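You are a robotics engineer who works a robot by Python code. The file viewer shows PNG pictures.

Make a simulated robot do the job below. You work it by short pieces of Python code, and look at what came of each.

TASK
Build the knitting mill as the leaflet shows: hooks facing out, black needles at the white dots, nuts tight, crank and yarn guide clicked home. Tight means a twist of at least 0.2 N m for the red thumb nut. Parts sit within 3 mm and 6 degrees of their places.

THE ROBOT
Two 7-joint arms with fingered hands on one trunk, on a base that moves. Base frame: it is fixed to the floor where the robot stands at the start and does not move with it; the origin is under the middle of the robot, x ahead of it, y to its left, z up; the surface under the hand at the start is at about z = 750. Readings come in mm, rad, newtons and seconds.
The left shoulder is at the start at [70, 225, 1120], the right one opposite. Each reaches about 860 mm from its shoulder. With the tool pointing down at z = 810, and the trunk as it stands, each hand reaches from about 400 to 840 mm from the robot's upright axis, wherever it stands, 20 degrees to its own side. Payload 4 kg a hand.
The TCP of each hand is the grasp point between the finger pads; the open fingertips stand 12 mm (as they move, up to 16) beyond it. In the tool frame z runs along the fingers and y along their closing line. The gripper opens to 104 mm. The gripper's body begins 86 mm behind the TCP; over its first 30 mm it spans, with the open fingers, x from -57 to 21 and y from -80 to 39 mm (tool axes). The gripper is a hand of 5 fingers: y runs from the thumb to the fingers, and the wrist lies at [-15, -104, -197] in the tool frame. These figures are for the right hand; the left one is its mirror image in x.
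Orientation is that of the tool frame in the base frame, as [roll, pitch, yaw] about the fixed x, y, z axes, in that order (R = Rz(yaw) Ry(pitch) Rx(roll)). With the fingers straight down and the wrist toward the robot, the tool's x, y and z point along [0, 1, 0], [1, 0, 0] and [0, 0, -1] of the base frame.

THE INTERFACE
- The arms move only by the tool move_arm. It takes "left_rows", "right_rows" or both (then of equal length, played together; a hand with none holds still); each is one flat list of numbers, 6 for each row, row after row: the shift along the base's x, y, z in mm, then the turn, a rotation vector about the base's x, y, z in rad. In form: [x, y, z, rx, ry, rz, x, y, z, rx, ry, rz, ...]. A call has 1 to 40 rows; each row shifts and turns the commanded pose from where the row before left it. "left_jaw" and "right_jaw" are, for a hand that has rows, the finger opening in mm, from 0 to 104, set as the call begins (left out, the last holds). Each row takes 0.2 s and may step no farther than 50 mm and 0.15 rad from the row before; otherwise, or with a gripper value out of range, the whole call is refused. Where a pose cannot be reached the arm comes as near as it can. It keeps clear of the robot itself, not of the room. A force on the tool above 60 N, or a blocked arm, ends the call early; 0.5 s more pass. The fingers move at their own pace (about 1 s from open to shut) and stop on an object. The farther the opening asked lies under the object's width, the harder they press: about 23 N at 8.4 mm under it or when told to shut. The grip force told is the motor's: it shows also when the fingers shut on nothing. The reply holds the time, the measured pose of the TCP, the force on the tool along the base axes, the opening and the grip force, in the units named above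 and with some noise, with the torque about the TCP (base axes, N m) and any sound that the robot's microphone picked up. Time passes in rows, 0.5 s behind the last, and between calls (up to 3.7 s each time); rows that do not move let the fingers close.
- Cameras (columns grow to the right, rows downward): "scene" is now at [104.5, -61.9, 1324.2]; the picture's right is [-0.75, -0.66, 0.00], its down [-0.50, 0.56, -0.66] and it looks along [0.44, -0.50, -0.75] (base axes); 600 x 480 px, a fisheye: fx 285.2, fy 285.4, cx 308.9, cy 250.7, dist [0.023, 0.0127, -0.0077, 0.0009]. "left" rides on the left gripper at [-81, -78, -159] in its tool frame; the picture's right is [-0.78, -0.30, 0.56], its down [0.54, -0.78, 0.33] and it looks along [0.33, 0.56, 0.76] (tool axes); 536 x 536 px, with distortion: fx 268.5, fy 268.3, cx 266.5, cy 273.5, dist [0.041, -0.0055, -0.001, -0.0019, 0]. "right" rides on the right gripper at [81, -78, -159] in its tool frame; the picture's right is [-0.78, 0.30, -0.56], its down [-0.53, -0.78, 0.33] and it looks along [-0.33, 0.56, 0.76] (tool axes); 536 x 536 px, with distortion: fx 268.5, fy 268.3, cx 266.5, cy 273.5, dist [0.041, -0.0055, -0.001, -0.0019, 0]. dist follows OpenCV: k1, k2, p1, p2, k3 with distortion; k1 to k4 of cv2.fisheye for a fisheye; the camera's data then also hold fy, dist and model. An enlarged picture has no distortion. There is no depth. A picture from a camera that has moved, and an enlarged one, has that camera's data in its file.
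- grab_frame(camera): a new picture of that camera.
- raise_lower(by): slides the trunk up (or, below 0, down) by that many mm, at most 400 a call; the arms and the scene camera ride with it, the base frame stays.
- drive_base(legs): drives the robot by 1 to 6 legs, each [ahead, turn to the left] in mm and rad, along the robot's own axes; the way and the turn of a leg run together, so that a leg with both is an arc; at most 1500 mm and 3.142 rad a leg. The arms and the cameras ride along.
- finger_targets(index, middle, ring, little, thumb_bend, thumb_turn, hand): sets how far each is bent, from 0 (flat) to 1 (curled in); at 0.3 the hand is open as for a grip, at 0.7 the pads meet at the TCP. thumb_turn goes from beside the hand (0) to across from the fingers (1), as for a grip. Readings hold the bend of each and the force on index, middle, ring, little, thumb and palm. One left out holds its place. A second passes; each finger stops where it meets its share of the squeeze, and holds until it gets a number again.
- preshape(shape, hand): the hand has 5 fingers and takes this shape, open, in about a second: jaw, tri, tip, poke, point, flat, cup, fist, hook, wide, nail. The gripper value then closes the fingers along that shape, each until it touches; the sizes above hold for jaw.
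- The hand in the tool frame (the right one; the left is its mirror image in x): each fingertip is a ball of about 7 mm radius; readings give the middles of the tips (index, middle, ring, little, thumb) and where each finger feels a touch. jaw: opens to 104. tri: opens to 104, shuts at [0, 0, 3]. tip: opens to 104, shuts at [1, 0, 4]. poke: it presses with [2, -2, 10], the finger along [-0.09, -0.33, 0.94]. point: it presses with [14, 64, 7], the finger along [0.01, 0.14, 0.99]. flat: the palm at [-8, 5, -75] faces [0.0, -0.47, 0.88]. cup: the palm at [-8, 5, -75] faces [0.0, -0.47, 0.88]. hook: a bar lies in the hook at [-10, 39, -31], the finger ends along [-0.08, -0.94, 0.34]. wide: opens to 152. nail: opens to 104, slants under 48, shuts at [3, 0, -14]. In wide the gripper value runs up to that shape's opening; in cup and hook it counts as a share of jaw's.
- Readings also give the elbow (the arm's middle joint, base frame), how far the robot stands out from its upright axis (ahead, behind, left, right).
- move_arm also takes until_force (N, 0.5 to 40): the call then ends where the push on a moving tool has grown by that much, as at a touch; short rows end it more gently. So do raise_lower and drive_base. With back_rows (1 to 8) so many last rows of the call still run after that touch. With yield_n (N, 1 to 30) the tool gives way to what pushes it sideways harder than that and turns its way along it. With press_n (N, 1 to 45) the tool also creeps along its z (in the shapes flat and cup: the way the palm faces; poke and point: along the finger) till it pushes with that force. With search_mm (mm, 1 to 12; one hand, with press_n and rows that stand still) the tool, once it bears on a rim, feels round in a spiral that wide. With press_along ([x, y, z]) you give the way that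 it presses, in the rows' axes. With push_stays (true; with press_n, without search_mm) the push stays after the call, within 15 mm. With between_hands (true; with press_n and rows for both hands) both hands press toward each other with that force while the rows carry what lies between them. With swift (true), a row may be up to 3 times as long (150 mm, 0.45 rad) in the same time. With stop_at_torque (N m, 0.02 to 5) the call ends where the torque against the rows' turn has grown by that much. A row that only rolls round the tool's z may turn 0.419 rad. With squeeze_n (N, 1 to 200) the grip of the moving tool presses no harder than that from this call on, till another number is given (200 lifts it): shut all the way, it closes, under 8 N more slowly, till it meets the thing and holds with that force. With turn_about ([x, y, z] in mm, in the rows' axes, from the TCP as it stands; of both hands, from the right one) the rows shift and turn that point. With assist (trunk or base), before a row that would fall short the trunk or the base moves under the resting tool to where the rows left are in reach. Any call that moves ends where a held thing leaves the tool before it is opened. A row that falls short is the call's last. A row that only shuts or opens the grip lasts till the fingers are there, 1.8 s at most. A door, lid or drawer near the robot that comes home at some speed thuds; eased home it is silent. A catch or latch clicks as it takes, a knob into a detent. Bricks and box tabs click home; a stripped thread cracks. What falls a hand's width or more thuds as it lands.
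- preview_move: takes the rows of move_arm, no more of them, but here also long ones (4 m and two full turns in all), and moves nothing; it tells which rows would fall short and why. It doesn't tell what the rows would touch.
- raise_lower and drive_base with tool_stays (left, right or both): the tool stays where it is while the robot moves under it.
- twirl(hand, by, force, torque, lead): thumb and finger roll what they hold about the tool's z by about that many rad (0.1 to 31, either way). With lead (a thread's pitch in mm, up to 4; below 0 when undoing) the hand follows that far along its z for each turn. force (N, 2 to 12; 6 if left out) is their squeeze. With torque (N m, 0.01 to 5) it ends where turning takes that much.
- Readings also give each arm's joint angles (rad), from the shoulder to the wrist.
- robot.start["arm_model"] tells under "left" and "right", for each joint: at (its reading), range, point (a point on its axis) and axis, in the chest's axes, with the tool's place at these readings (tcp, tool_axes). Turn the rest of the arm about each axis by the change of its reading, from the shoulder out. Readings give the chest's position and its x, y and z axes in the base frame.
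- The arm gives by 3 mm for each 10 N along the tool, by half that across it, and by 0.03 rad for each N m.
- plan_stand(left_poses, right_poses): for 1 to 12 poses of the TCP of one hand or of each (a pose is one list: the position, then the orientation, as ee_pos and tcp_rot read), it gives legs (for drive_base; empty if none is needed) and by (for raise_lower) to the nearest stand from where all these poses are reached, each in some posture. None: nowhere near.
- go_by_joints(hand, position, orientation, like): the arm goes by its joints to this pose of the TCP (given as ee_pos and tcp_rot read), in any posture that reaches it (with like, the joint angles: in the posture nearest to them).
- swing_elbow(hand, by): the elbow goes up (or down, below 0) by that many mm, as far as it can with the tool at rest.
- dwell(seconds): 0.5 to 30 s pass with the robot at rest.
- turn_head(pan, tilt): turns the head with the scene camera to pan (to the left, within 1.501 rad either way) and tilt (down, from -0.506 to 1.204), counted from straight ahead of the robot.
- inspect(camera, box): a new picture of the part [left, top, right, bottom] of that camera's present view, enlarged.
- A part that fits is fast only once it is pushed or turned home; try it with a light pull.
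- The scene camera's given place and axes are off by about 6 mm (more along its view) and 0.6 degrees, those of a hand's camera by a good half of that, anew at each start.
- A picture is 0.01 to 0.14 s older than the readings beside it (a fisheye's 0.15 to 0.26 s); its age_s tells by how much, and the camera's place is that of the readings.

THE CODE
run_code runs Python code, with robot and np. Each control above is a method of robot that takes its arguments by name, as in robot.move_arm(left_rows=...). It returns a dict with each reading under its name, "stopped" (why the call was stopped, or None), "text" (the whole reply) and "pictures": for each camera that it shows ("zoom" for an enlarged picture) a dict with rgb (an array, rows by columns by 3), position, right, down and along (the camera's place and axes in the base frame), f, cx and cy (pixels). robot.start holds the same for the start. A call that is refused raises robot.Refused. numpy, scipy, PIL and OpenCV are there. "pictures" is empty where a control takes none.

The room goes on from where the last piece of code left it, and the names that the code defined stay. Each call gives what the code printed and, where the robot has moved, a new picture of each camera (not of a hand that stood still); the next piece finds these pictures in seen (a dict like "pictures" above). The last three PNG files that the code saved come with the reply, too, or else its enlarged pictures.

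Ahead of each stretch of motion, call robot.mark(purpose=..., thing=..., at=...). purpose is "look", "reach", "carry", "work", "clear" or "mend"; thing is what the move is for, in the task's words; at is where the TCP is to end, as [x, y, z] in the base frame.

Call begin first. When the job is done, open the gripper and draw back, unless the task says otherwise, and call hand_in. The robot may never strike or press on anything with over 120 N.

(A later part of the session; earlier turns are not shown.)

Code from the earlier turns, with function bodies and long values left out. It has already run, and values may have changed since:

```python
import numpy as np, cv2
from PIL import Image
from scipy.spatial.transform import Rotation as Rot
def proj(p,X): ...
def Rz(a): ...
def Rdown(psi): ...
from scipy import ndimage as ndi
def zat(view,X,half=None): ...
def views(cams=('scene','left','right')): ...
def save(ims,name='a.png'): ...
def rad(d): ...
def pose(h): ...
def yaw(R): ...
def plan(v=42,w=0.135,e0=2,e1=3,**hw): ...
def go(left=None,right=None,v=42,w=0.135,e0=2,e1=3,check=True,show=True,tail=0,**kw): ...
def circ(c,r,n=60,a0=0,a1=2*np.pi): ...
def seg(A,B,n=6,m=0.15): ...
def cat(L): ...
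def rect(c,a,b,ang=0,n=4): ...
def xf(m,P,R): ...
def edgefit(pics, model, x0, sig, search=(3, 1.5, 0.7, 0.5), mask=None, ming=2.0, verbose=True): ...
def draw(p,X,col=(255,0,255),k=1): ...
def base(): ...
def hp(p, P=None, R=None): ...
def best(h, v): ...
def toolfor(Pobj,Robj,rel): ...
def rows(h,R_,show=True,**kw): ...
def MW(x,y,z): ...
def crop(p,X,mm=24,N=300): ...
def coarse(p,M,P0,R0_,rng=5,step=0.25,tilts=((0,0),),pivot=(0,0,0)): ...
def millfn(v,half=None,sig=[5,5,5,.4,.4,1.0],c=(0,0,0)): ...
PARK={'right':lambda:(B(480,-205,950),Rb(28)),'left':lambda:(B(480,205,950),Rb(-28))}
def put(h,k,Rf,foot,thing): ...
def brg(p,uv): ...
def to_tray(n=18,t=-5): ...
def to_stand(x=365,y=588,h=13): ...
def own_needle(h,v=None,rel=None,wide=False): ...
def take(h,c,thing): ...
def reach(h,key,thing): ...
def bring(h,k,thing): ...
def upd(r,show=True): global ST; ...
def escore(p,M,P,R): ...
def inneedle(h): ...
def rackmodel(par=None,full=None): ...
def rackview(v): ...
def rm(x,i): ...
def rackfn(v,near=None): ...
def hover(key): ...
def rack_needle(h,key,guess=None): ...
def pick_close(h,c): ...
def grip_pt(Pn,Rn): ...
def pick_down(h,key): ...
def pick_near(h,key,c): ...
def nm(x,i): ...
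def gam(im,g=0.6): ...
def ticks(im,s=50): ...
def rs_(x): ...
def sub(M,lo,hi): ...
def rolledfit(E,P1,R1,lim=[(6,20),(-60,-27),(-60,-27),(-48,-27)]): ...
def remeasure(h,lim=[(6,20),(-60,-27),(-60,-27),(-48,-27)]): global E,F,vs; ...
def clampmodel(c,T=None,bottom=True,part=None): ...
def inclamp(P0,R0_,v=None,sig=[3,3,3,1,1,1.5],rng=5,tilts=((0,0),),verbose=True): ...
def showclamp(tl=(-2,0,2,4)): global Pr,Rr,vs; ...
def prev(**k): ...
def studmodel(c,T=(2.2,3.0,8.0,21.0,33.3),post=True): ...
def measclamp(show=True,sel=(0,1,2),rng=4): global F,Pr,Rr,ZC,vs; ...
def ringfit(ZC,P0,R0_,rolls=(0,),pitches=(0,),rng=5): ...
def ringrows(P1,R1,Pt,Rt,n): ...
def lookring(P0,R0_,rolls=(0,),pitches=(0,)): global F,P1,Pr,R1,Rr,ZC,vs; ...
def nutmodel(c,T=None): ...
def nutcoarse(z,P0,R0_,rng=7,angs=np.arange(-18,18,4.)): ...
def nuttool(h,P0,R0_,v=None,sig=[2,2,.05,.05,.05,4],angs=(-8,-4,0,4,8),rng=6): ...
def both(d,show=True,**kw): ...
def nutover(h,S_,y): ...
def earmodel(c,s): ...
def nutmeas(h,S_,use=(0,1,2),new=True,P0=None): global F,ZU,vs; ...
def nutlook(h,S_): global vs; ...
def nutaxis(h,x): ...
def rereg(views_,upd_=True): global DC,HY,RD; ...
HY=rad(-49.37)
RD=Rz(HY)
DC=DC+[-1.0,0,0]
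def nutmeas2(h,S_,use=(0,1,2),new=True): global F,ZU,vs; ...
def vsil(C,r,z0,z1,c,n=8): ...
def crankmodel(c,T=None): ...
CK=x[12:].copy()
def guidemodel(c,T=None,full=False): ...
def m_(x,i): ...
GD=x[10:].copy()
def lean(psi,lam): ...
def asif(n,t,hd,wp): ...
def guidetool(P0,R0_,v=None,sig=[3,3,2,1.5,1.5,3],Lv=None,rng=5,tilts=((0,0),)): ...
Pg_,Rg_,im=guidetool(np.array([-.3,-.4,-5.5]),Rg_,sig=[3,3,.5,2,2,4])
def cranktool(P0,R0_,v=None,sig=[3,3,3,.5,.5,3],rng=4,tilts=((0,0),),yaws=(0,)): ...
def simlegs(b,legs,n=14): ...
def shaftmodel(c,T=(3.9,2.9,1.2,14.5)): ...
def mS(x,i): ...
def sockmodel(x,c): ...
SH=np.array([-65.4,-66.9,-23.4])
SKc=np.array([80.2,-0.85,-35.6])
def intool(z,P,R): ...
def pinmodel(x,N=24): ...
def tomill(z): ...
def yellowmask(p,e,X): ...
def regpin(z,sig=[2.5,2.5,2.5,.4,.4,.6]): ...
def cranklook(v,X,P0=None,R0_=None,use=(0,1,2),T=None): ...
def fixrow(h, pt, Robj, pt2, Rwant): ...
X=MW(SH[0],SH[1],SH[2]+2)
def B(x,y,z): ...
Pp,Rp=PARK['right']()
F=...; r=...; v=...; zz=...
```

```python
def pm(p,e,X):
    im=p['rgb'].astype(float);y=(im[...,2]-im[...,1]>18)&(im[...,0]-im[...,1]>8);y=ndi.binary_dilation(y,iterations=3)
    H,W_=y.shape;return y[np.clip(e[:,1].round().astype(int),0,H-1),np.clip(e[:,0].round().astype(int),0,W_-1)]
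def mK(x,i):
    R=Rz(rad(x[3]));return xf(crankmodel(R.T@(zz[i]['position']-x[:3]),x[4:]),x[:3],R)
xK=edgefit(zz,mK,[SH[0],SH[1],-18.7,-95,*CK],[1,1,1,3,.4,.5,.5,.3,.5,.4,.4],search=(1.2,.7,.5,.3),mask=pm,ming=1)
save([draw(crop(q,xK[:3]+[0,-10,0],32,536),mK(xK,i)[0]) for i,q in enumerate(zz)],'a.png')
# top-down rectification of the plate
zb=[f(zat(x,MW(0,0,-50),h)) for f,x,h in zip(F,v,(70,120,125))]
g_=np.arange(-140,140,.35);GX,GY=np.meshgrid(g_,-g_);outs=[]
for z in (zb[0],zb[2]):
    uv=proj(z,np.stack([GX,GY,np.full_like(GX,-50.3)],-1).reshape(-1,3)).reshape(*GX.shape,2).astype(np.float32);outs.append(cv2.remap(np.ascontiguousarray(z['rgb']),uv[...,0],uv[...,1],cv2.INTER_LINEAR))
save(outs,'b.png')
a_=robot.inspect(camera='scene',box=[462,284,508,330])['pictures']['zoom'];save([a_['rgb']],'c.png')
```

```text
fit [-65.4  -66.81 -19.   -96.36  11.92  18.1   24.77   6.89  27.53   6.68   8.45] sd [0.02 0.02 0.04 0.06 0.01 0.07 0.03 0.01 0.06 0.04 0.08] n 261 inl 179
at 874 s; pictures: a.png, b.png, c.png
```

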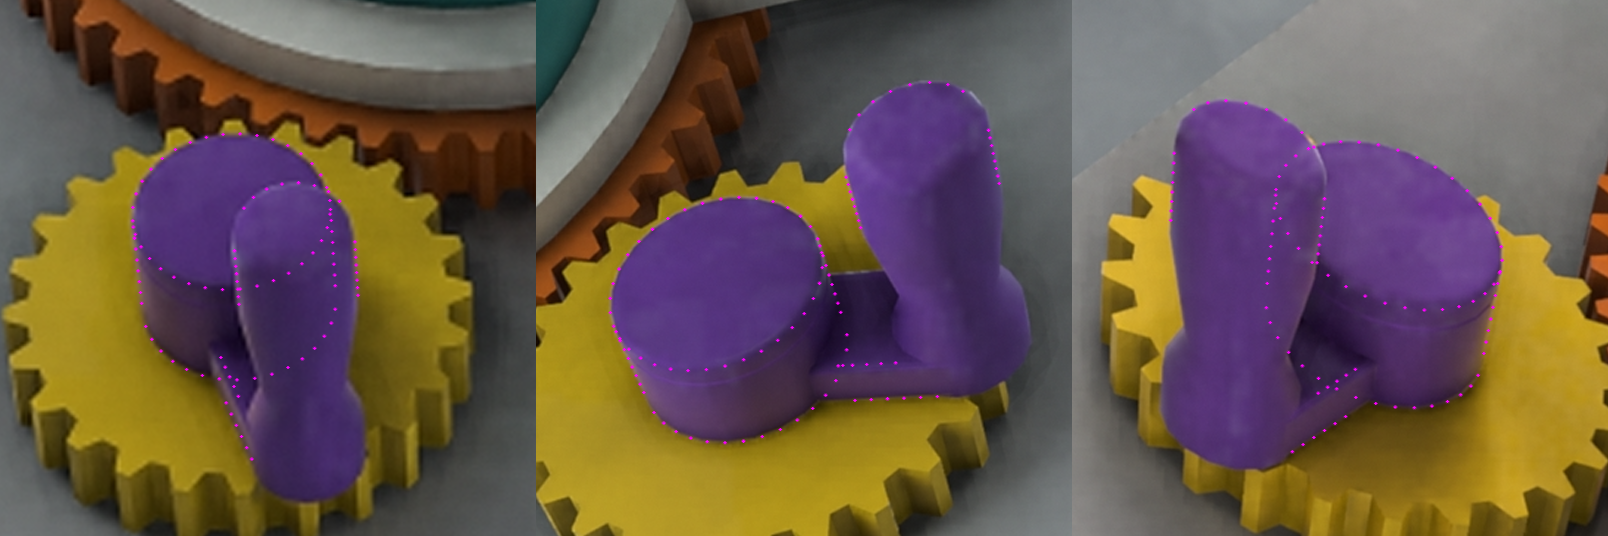

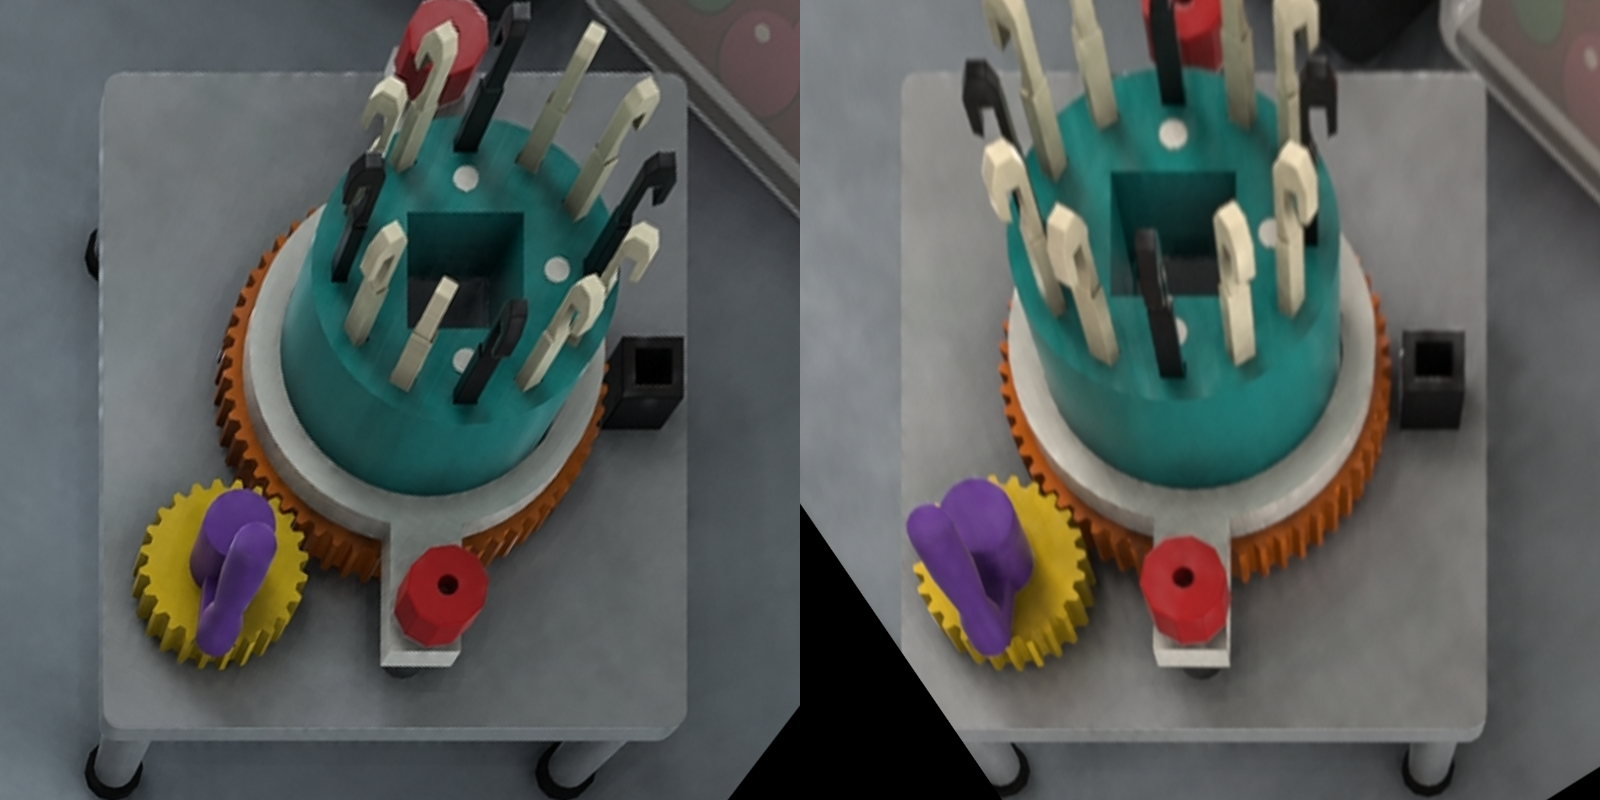

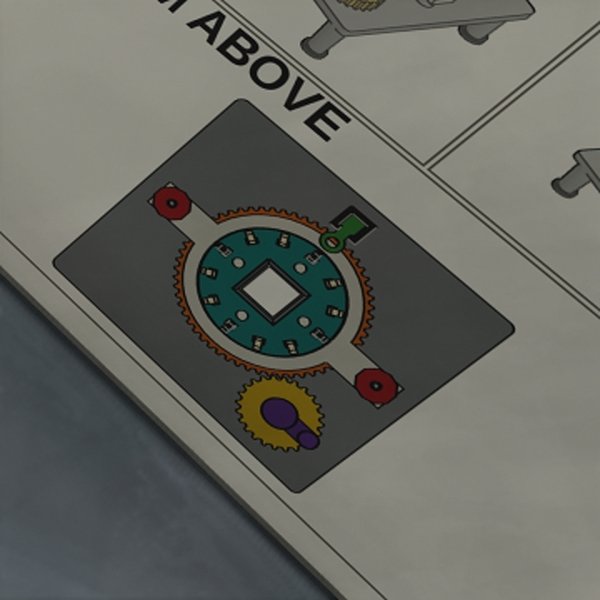

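```python
print(GD,Pg_,Rg_)
def gmodel(c,T=None,Lv=76.,top=True):
    hw,_,de,re,rh,dz,te=GD if T is None else T
    L=[rect([0,0,0],2*hw,2*hw,0,5),circ([de,0,-dz],re,16,-2.4,2.4),circ([de,0,-dz],rh,10)] if top else []
    q=[(1,1),(-1,1),(-1,-1),(1,-1)];nr=[(0,1),(-1,0),(0,-1),(1,0)];fr=[n[0]*c[0]+n[1]*c[1]>8 for n in nr]
    for i in range(4):
        if fr[i] or fr[i-1]: L.append(seg([q[i][0]*hw,q[i][1]*hw,-16],[q[i][0]*hw,q[i][1]*hw,-Lv+1],20,.02))
        if fr[i]: L.append(seg([q[i][0]*hw,q[i][1]*hw,-Lv],[q[(i+1)%4][0]*hw,q[(i+1)%4][1]*hw,-Lv],8,.15))
    return cat(L)
def gm(p,e,X):
    im=p['rgb'].astype(float);y=(im[...,1]-np.maximum(im[...,0],im[...,2])*1.25>6);y=ndi.binary_dilation(y,iterations=3)
    H,W_=y.shape;return y[np.clip(e[:,1].round().astype(int),0,H-1),np.clip(e[:,0].round().astype(int),0,W_-1)]
P,R=best('left',v[1])
zl=hp(zat(v[1],P+R@(Pg_+Rg_@[4,0,-30]),62));zs=intool(zat(v[0],P+R@(Pg_+Rg_@[4,0,-35]),40),P,R)
M=gmodel(Rg_.T@(zs['position']-Pg_));P1,R1,s=coarse(zs,M,Pg_,Rg_,7,.3);zs['position']=zs['position']-(P1-Pg_)
ZZ=[zl,zs]
def mG(x,i):
    R=Rot.from_rotvec(rad(x[3:6])).as_matrix()@Rg_;T=GD.copy();T[0]=x[7]
    X,Tn=xf(gmodel(Rg_.T@(ZZ[i]['position']-Pg_),T,x[6]),x[:3],R)
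    return (X+x[8:11] if i==1 else X),Tn
xG=edgefit(ZZ,mG,[*Pg_,0,0,0,76,6,0,0,0],[1.5,1.5,1.5,2,2,2,3,.15,2,2,2],search=(2.5,1.5,1,.6,.4),mask=gm,ming=1)
save([draw(crop(q,Pg_+Rg_@[4,0,-33],52,700),mG(xG,i)[0]) for i,q in enumerate(ZZ)],'a.png')
```

```text
[ 6.   61.09 19.94  7.95  3.83  6.03  7.  ] [-0.18  0.01 -4.33] [[ 1.   -0.01 -0.04]
 [-0.01 -1.   -0.03]
 [-0.04  0.03 -1.  ]]
fit [ 0.04  0.45 -5.07  3.23 -2.16  2.02 76.44  5.92  0.93  1.83 -1.6 ] sd [0.26 0.26 0.51 0.06 0.07 0.08 0.36 0.02 0.99 0.52 0.88] n 207 inl 187
at 874 s; pictures: a.png
```

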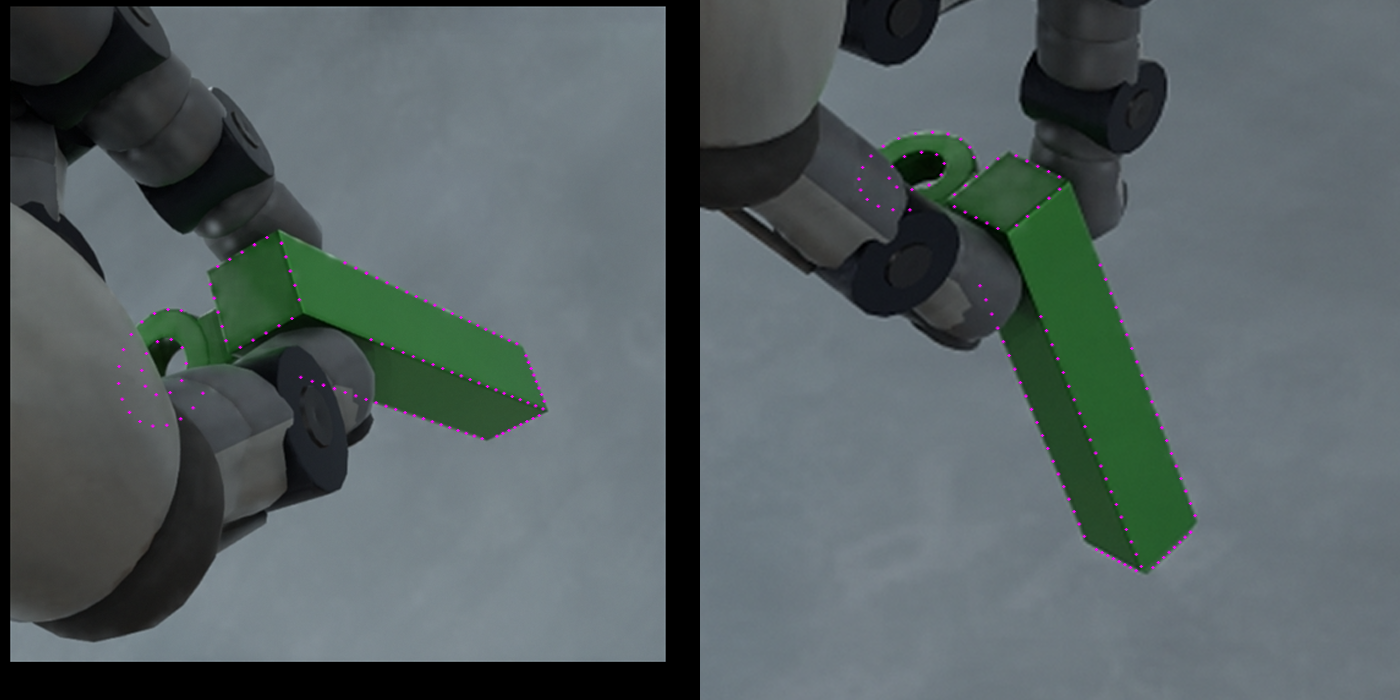

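```python
Pg_=xG[:3].copy();Rg_=Rot.from_rotvec(rad(xG[3:6])).as_matrix()@Rg_;LV=76.4;GD[0]=5.95
RGm=Rz(np.pi)
Pg2,Rg2=toolfor(MW(SKc[0]+1.5,SKc[1],SKc[2]+LV+9),RD@RGm,(Pg_,Rg_));print(Pg2,np.degrees(yaw(Rg2)),Rg2[:,2])
P,R=pose('left')
out=RD@np.array([5,0,0.])
wp=[(np.r_[P[:2]*.72+Pg2[:2]*.28,1000],Rdown(rad(0)),40),(np.r_[Pg2[:2]+out[:2]*1.5,995],Rg2,30),(Pg2+out+[0,0,30],Rg2,12),(Pg2,Rg2)]
rw=plan(42,.135,2,4,left=wp)['left'];C=P+np.cumsum(rw[:,:3],0);Cm=(C-DC)@RD
print(np.c_[Cm.round(),np.hypot(Cm[:,0],Cm[:,1]).round(),(Cm[:,2]-71.5).round()])
prev(left=wp)
```

```text
[1004.57  672.59  900.32] 42.340813924921996 [ 0.02  0.02 -1.  ]
[[-208.  -16.  104.  209.   32.]
 [-181.  -15.  119.  182.   48.]
 [-146.  -13.  136.  146.   65.]
 [-108.  -11.  143.  108.   72.]
 [ -69.   -9.  143.   70.   71.]
 [ -30.   -7.  142.   31.   71.]
 [   8.   -5.  141.   10.   70.]
 [  47.   -3.  140.   47.   69.]
 [  83.   -1.  130.   83.   59.]
 [  88.   -1.   97.   88.   25.]
 [  86.   -1.   71.   86.   -1.]
 [  83.   -1.   53.   83.  -18.]
 [  82.   -1.   45.   82.  -27.]]
every row is in reach
at 874 s; pictures: scene
```

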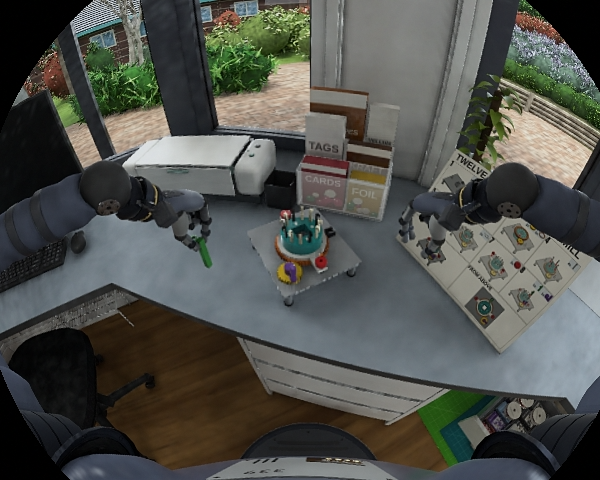

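```python
robot.mark(purpose='carry',thing='yarn guide',at=(Pg2+[0,0,-23]).round().tolist())
r=go(left=wp,e1=4,left_jaw=0,squeeze_n=20)
print(r['left_fingertips'],r.get('left_touch'))
v=views()
X=MW(SKc[0],SKc[1],SKc[2]+10)
zs=zat(v[0],X,40);zl=zat(v[1],X,45);zr=zat(v[2],X,45)
save([zs['rgb'],zl['rgb'],zr['rgb']],'a.png')
```

```text
t=877.1 stopped=None base=[363.7, 595.6, 0.213] chest=[362.2, 595.4, 1114.8]
 left: [1002.6, 672.4, 899.6] yaw=42.2 tilt=1.9 F=[0.5, -0.2, 0.2] T=[-0.02, 0.0, 0.02] gap=8.9 grip=19.9 ff=[16.8, 0.0, 0.0, 0.0, 16.8, 0.1] q=[1.56, -0.08, -1.63, 1.08, 0.92, -1.6, 1.71]
 left joints allow a turn about the tool's z of: [2.269, -0.524]
[[-1.4, 8.1, 4.1], [7.9, -2.0, -58.0], [26.5, -4.8, -66.3], [37.3, -6.1, -71.8], [-0.9, -10.9, 1.9]] [[-0.9, 6.0, 2.8], None, None, None, [-0.9, -6.0, 2.2]]
at 877 s; pictures: scene, left, a.png
```

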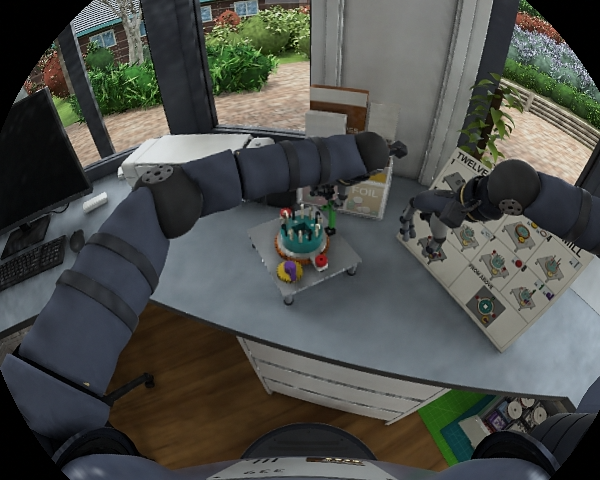

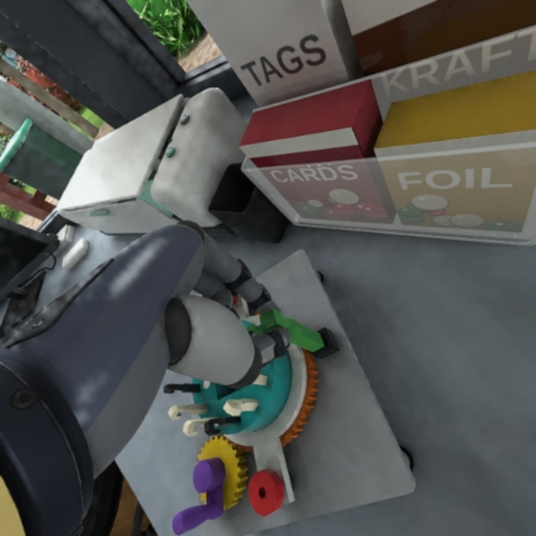

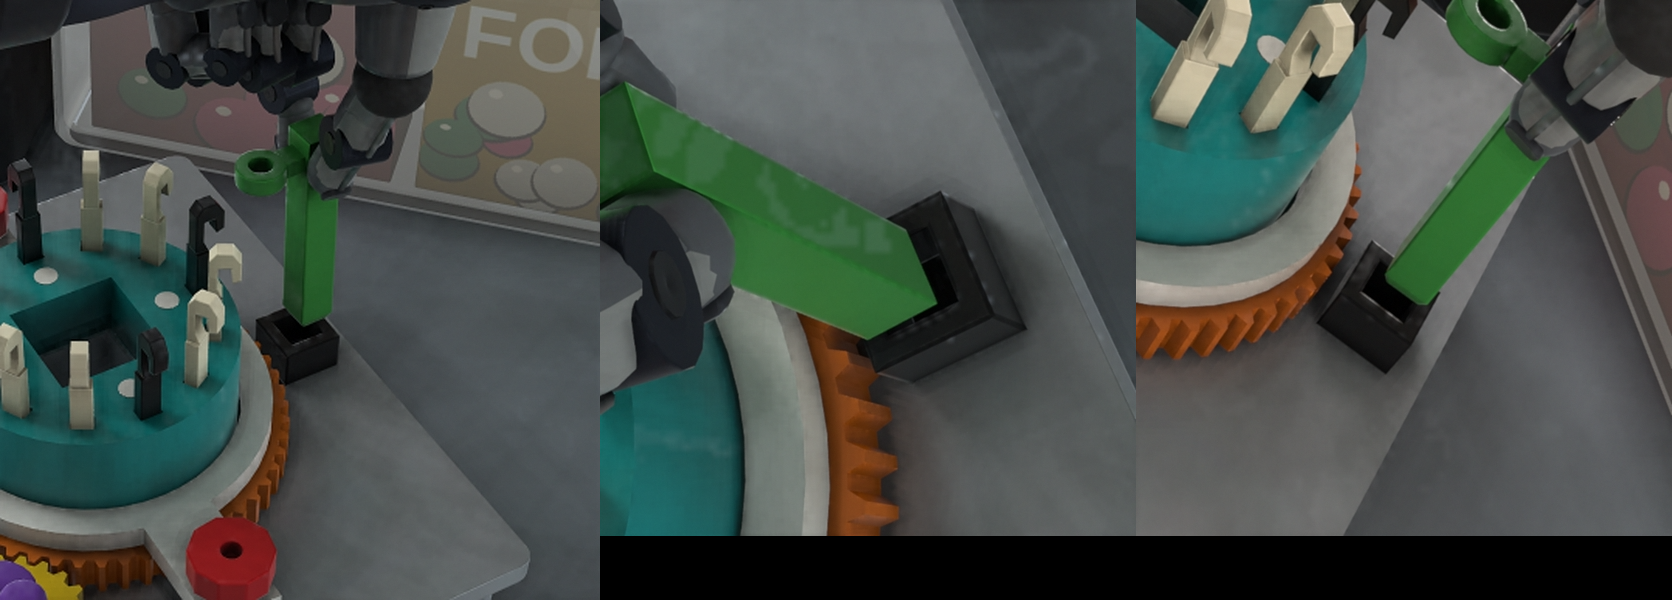

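```python
def sockfull(c,a=12.39,b=20.23,H=14.5,inner=True):
    L=[rect([0,0,0],b,b,0,10)]+([rect([0,0,0],a,a,0,6)] if inner else []);hw=b/2
    q=[(1,1),(-1,1),(-1,-1),(1,-1)];nr=[(0,1),(-1,0),(0,-1),(1,0)];fr=[n[0]*c[0]+n[1]*c[1]>12 for n in nr]
    for i in range(4):
        if fr[i]!=fr[i-1]: L.append(seg([q[i][0]*hw,q[i][1]*hw,0],[q[i][0]*hw,q[i][1]*hw,-H],8,.1))
        if fr[i]: L.append(seg([q[i][0]*hw,q[i][1]*hw,-H],[q[(i+1)%4][0]*hw,q[(i+1)%4][1]*hw,-H],8,.1))
    return cat(L)
def notgreen(p,e,X): return ~gm(p,e,X)
def guidelook(v,foot0=None,R0_=None,show=True):
    X=MW(SKc[0],SKc[1],SKc[2]+12);Xm=MW(SKc[0],SKc[1],SKc[2]+25)
    Z=[millfn(v[0])(zat(v[0],Xm,40)),tomill(zat(v[1],MW(SKc[0],SKc[1],SKc[2]+30),62)),millfn(v[2])(zat(v[2],Xm,50))];ims=[]
    for q in Z:
        M=sockfull(q['position']-SKc);P1,R1,s=coarse(q,M,SKc,np.eye(3),4 if q['cam']=='left' else 1,.2)
        x=edgefit([q],lambda x,i:(M[0]+x,M[1]),P1,[1,1,1] if q['cam']=='left' else [.4,.4,.4],search=(.8,.5,.3),mask=notgreen,ming=.8,verbose=False)
        q['position']=q['position']-(x-SKc);print(q['cam'],'shift',x-SKc)
    P,R=best('left',v[1]);Rk=RD.T@R@Rg_ if R0_ is None else R0_;f0=RD.T@(P+R@Pg_-DC)-Rk[:,2]*LV;print('kin foot',f0-SKc)
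    f0=f0 if foot0 is None else foot0
    def m(x,i):
        R=Rot.from_rotvec(rad(x[3:6])).as_matrix()@Rk;top=x[:3]+R[:,2]*LV
        X,T=xf(gmodel(Rk.T@(Z[i]['position']-f0),GD,LV),top,R);k=xf(gmodel(Rk.T@(Z[i]['position']-f0),GD,LV),f0+Rk[:,2]*LV,Rk)[0][:,2]>SKc[2]+.3
        return X[k],T[k]
    x=edgefit(Z,m,[*f0,0,0,0],[3,3,3,2,2,3],search=(3,2,1.2,.7,.4,.3),mask=gm,ming=1)
    R=Rot.from_rotvec(rad(x[3:6])).as_matrix()@Rk
    print('foot-SK',x[:3]-SKc,'tilt deg',np.degrees(R[:2,2]),'yaw',np.degrees(np.arctan2(-R[1,0],-R[0,0])))
    A=[];B_=[]
    for i,q in enumerate(Z):
        c1=crop(q,SKc+[0,0,2],20,500);c1['rgb']=np.clip((c1['rgb']/255.)**.6*255,0,255).astype(np.uint8);c1['rgb']=draw(c1,sockfull(q['position']-SKc)[0]+SKc,(0,255,255));A.append(draw(c1,m(x,i)[0]))
        B_.append(draw(crop(q,SKc+[-4,0,40],55,500),m(x,i)[0]))
    Image.fromarray(np.vstack([np.hstack(A),np.hstack(B_)])).save('a.png')
    return x[:3],R
ft,Rgm=guidelook(v)
```

```text
scene shift [-0.13  0.32  0.21]
left shift [ 2.26 -1.24  1.35]
right shift [0.14 0.03 0.12]
kin foot [ 0.88 -0.99  7.95]
fit [ 81.1   -4.31 -25.22  -1.79   0.02   1.01] sd [0.02 0.03 0.03 0.04 0.03 0.1 ] n 293 inl 181
foot-SK [ 0.9  -3.46 10.38] tilt deg [-0.2   1.74] yaw 0.9419244869244845
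at 877 s; pictures: a.png
```

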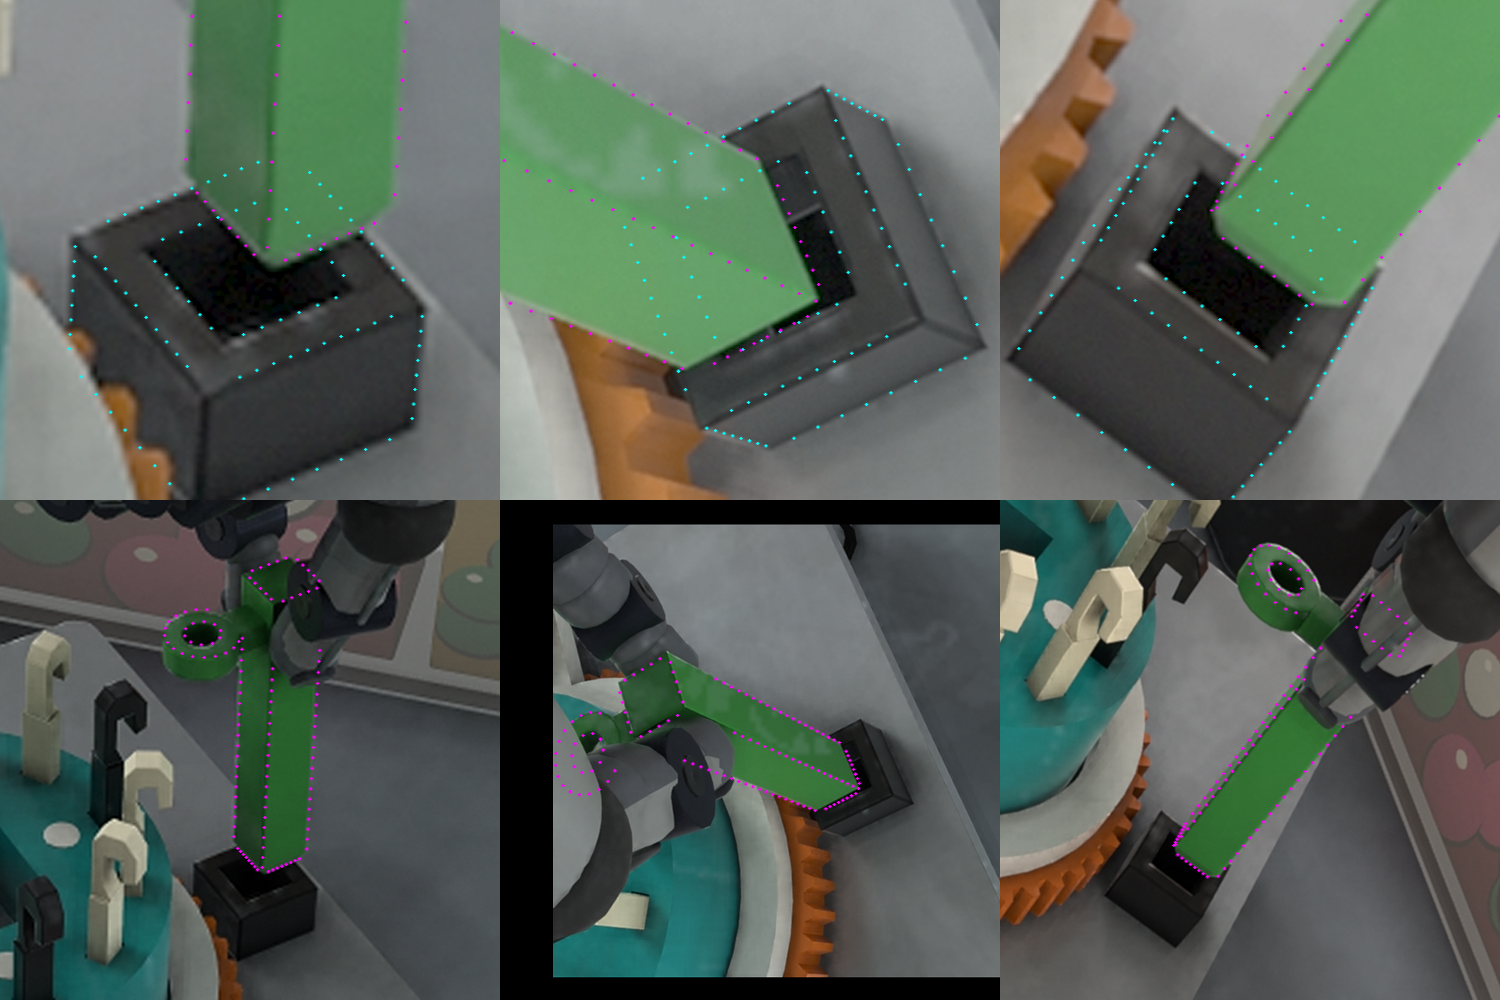

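```python
rw=fixrow('left',ft,Rgm,SKc+[0,0,2.2],RGm);print(rw)
r=rows('left',[rw*.4,rw*.4,rw*.2])
v=views();ft,Rgm=guidelook(v,SKc+[0,0,2.2],RGm)
```

```text
[ 0.6   1.39 -8.16  0.02 -0.02 -0.02]
t=878.0 stopped=None base=[363.7, 595.6, 0.213] chest=[362.2, 595.4, 1114.9]
 left: [1005.2, 672.2, 891.7] yaw=41.3 tilt=3.3 F=[1.1, -0.5, 0.1] T=[0.01, 0.01, -0.01] gap=8.3 grip=20.1 ff=[17.0, 0.0, 0.0, 0.1, 16.9, 0.0] q=[1.55, -0.08, -1.65, 1.09, 0.89, -1.58, 1.71]
 left joints allow a turn about the tool's z of: [2.269, -0.524]
scene shift [-0.24  0.34  0.22]
left shift [ 1.88 -0.97  1.01]
right shift [0.22 0.16 0.14]
kin foot [1.39 0.09 0.15]
fit [ 79.57  -0.99 -32.89  -0.09   0.59  -1.18] sd [0.02 0.03 0.03 0.04 0.02 0.11] n 288 inl 152
foot-SK [-0.63 -0.14  2.71] tilt deg [0.59 0.08] yaw -1.1804365010334898
at 878 s; pictures: scene, left, a.png
```

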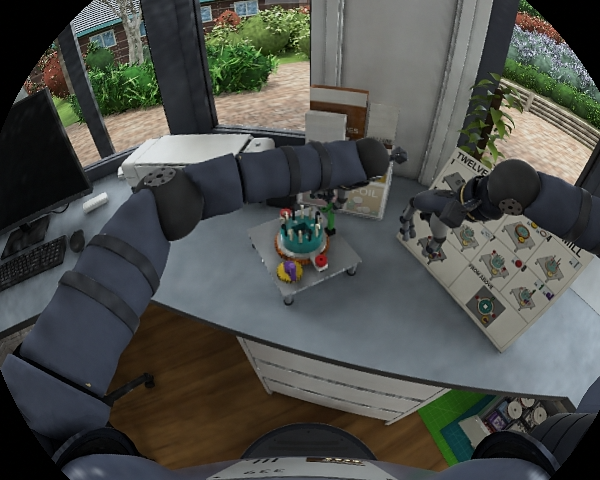

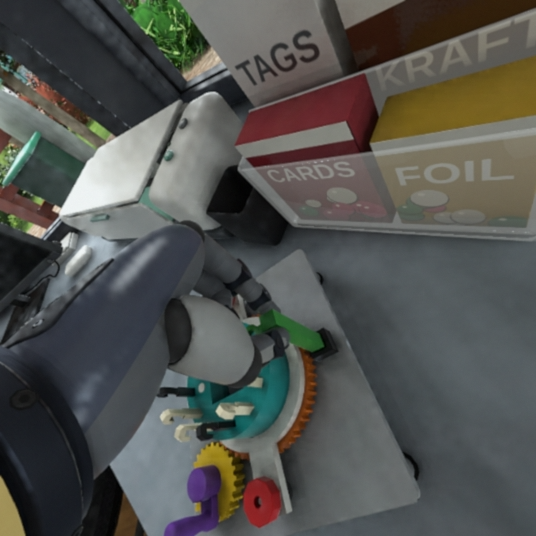

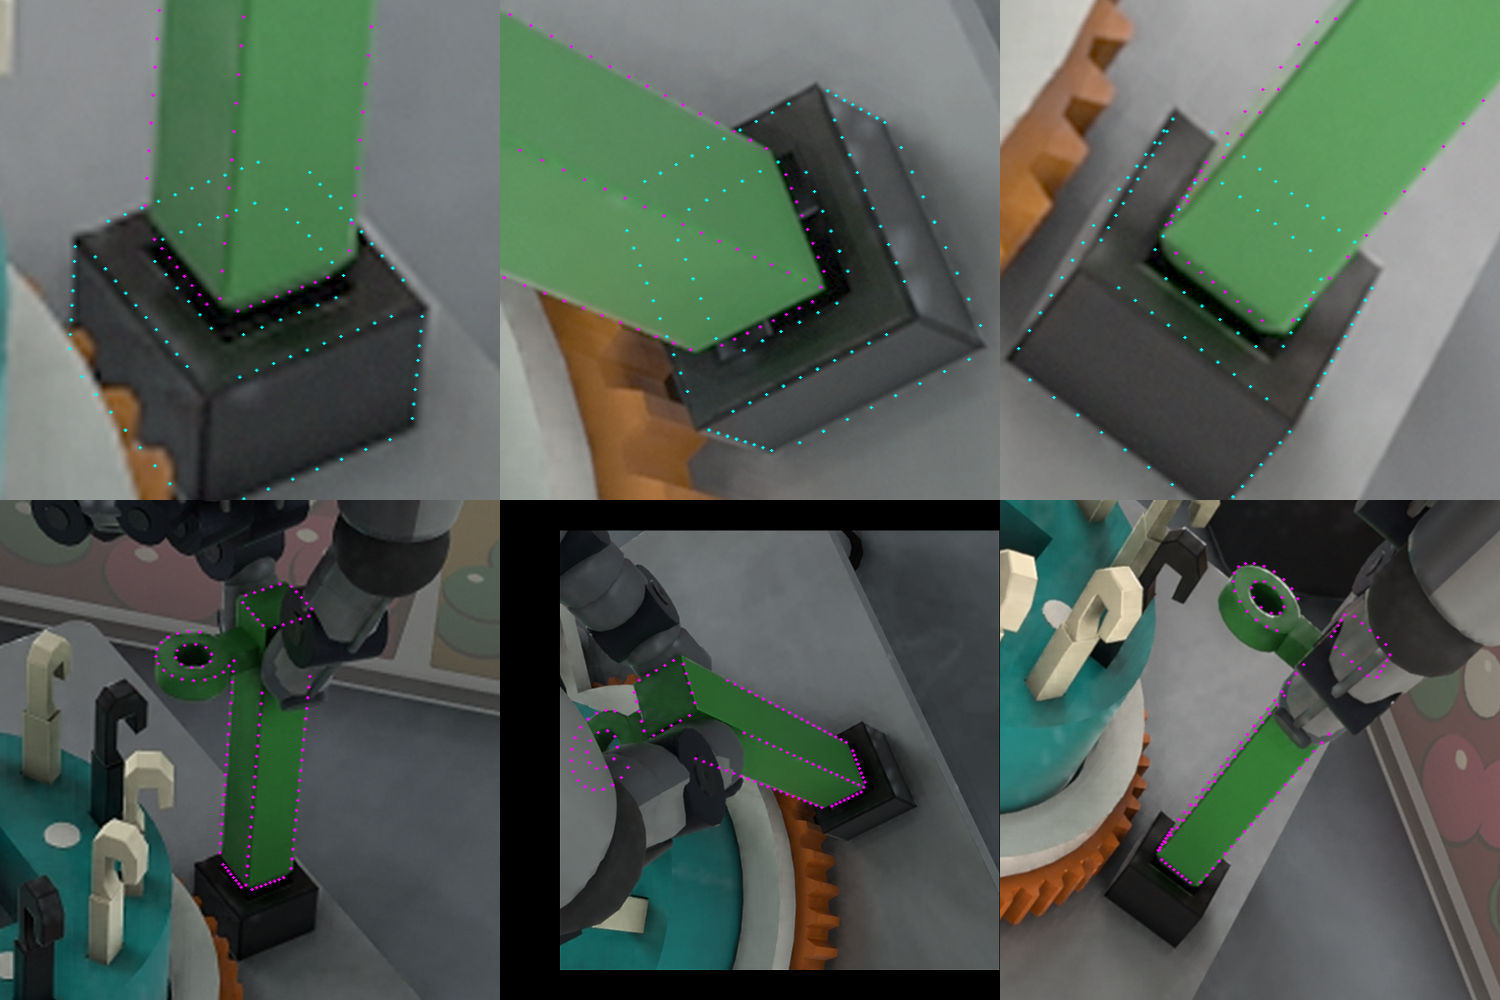

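```python
rw=fixrow('left',ft,Rgm,SKc+[0,0,1.7],RGm@Rz(rad(-.3)));print(rw);P0g=pose('left')[0].copy()
r=rows('left',[rw]+[[0,0,-1.2]]*3+[[0,0,-2]]*6,until_force=3.5)
dz=(pose('left')[0]-P0g)[2];print(pose('left')[0]-P0g)
v=views();ft,Rgm=guidelook(v,SKc+[0,0,2.7+dz],RGm)
```

```text
[ 0.01  0.11 -0.98 -0.01 -0.01  0.02]
NOTE: heard: snap | stopped in row 10 (left hand): the force on the tool changed by as much as was asked; the commanded pose now lies on the row's line, as far along as the tool got
t=880.8 stopped=stopped in row 10 (left hand): the force on the tool changed by as much as was asked; the commanded pose now lies on the row's line, as far along as the tool got base=[363.7, 595.6, 0.213] chest=[362.1, 595.1, 1114.8]
 left: [1004.5, 673.5, 877.0] yaw=42.1 tilt=3.9 F=[0.6, -2.7, 0.6] T=[-0.04, 0.01, -0.01] gap=8.4 grip=20.2 ff=[16.6, 0.0, 0.0, 0.0, 17.8, 0.0] q=[1.52, -0.08, -1.66, 1.1, 0.86, -1.57, 1.75]
 left joints allow a turn about the tool's z of: [2.443, -0.524] | heard: snap | stopped in row 10 (left hand): the force on the tool changed by as much as was asked; the commanded pose now lies on the row's line, as far along as the tool got
[ -0.7   1.3 -14.7]
scene shift [-0.11 -0.04 -0.17]
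left shift [ 1.13 -0.76  2.32]
right shift [ 0.24 -0.47 -0.22]
kin foot [  0.07   0.5  -14.12]
fit [ 79.86  -1.18 -48.32  -0.85   0.13  -1.11] sd [0.04 0.06 0.04 0.07 0.04 0.13] n 206 inl 119
foot-SK [ -0.34  -0.33 -12.72] tilt deg [0.14 0.85] yaw -1.1099129364920444
at 881 s; pictures: scene, left, a.png
```

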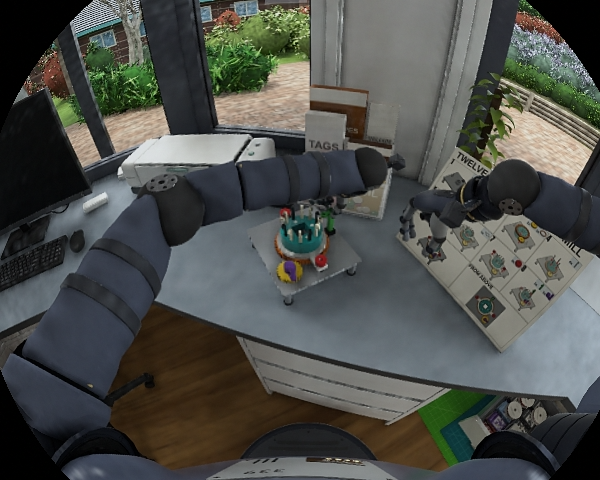

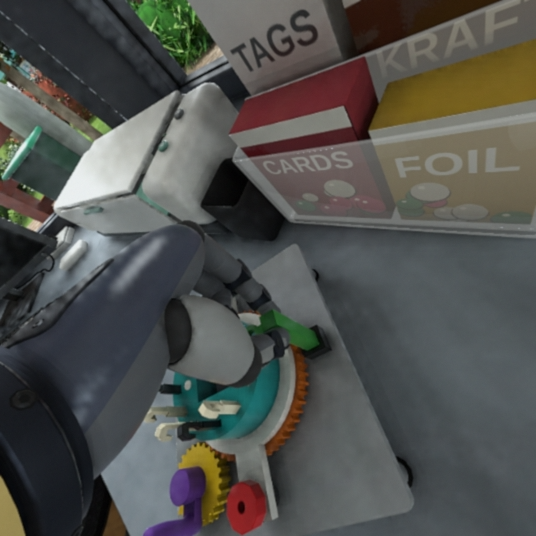

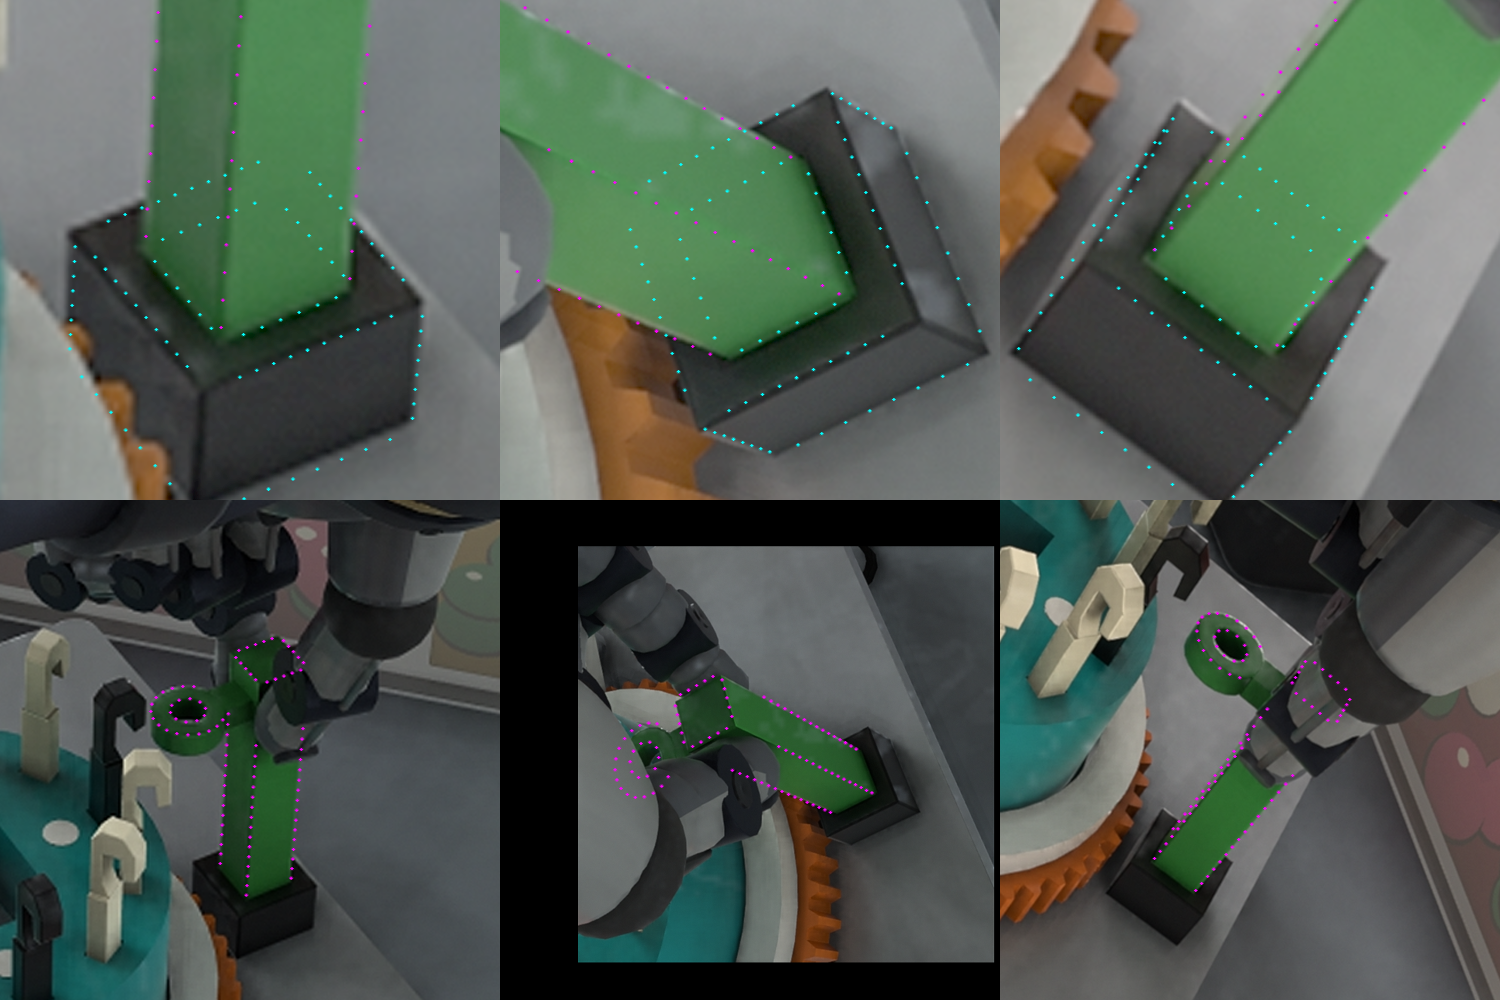

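```python
robot.mark(purpose='work',thing='yarn guide',at=(pose('left')[0]+[0,0,-1]).round().tolist())
r=rows('left',[[0,-0.5,-1],[0,0,-1],[0,0,-1],[0,0,-0.6],[0,0,0],[0,0,0]],until_force=9);print(r.get('left_mean force'))
v=views();ft,Rgm=guidelook(v,SKc+[0,0,-13.3],RGm)
```

```text
t=882.2 stopped=None base=[363.7, 595.6, 0.213] chest=[362.8, 595.4, 1115.9]
 left: [1004.6, 673.5, 876.5] yaw=42.2 tilt=4.1 F=[0.4, -1.9, 5.1] T=[0.0, 0.0, -0.02] gap=8.4 grip=20.3 ff=[17.3, 0.1, 0.0, 0.0, 18.3, 0.0] q=[1.52, -0.08, -1.66, 1.09, 0.86, -1.57, 1.75]
 left joints allow a turn about the tool's z of: [2.443, -0.524]
[0.09, -1.87, 5.57]
scene shift [-0.11 -0.13 -0.1 ]
left shift [ 1.17 -1.21  1.15]
right shift [ 0.24 -0.46 -0.25]
kin foot [ -0.02   0.34 -14.68]
fit [ 80.13  -0.93 -47.81  -0.43  -0.3   -0.93] sd [0.03 0.05 0.04 0.06 0.03 0.11] n 210 inl 128
foot-SK [ -0.07  -0.08 -12.21] tilt deg [-0.3   0.43] yaw -0.9325167063667404
at 882 s; pictures: scene, a.png
```

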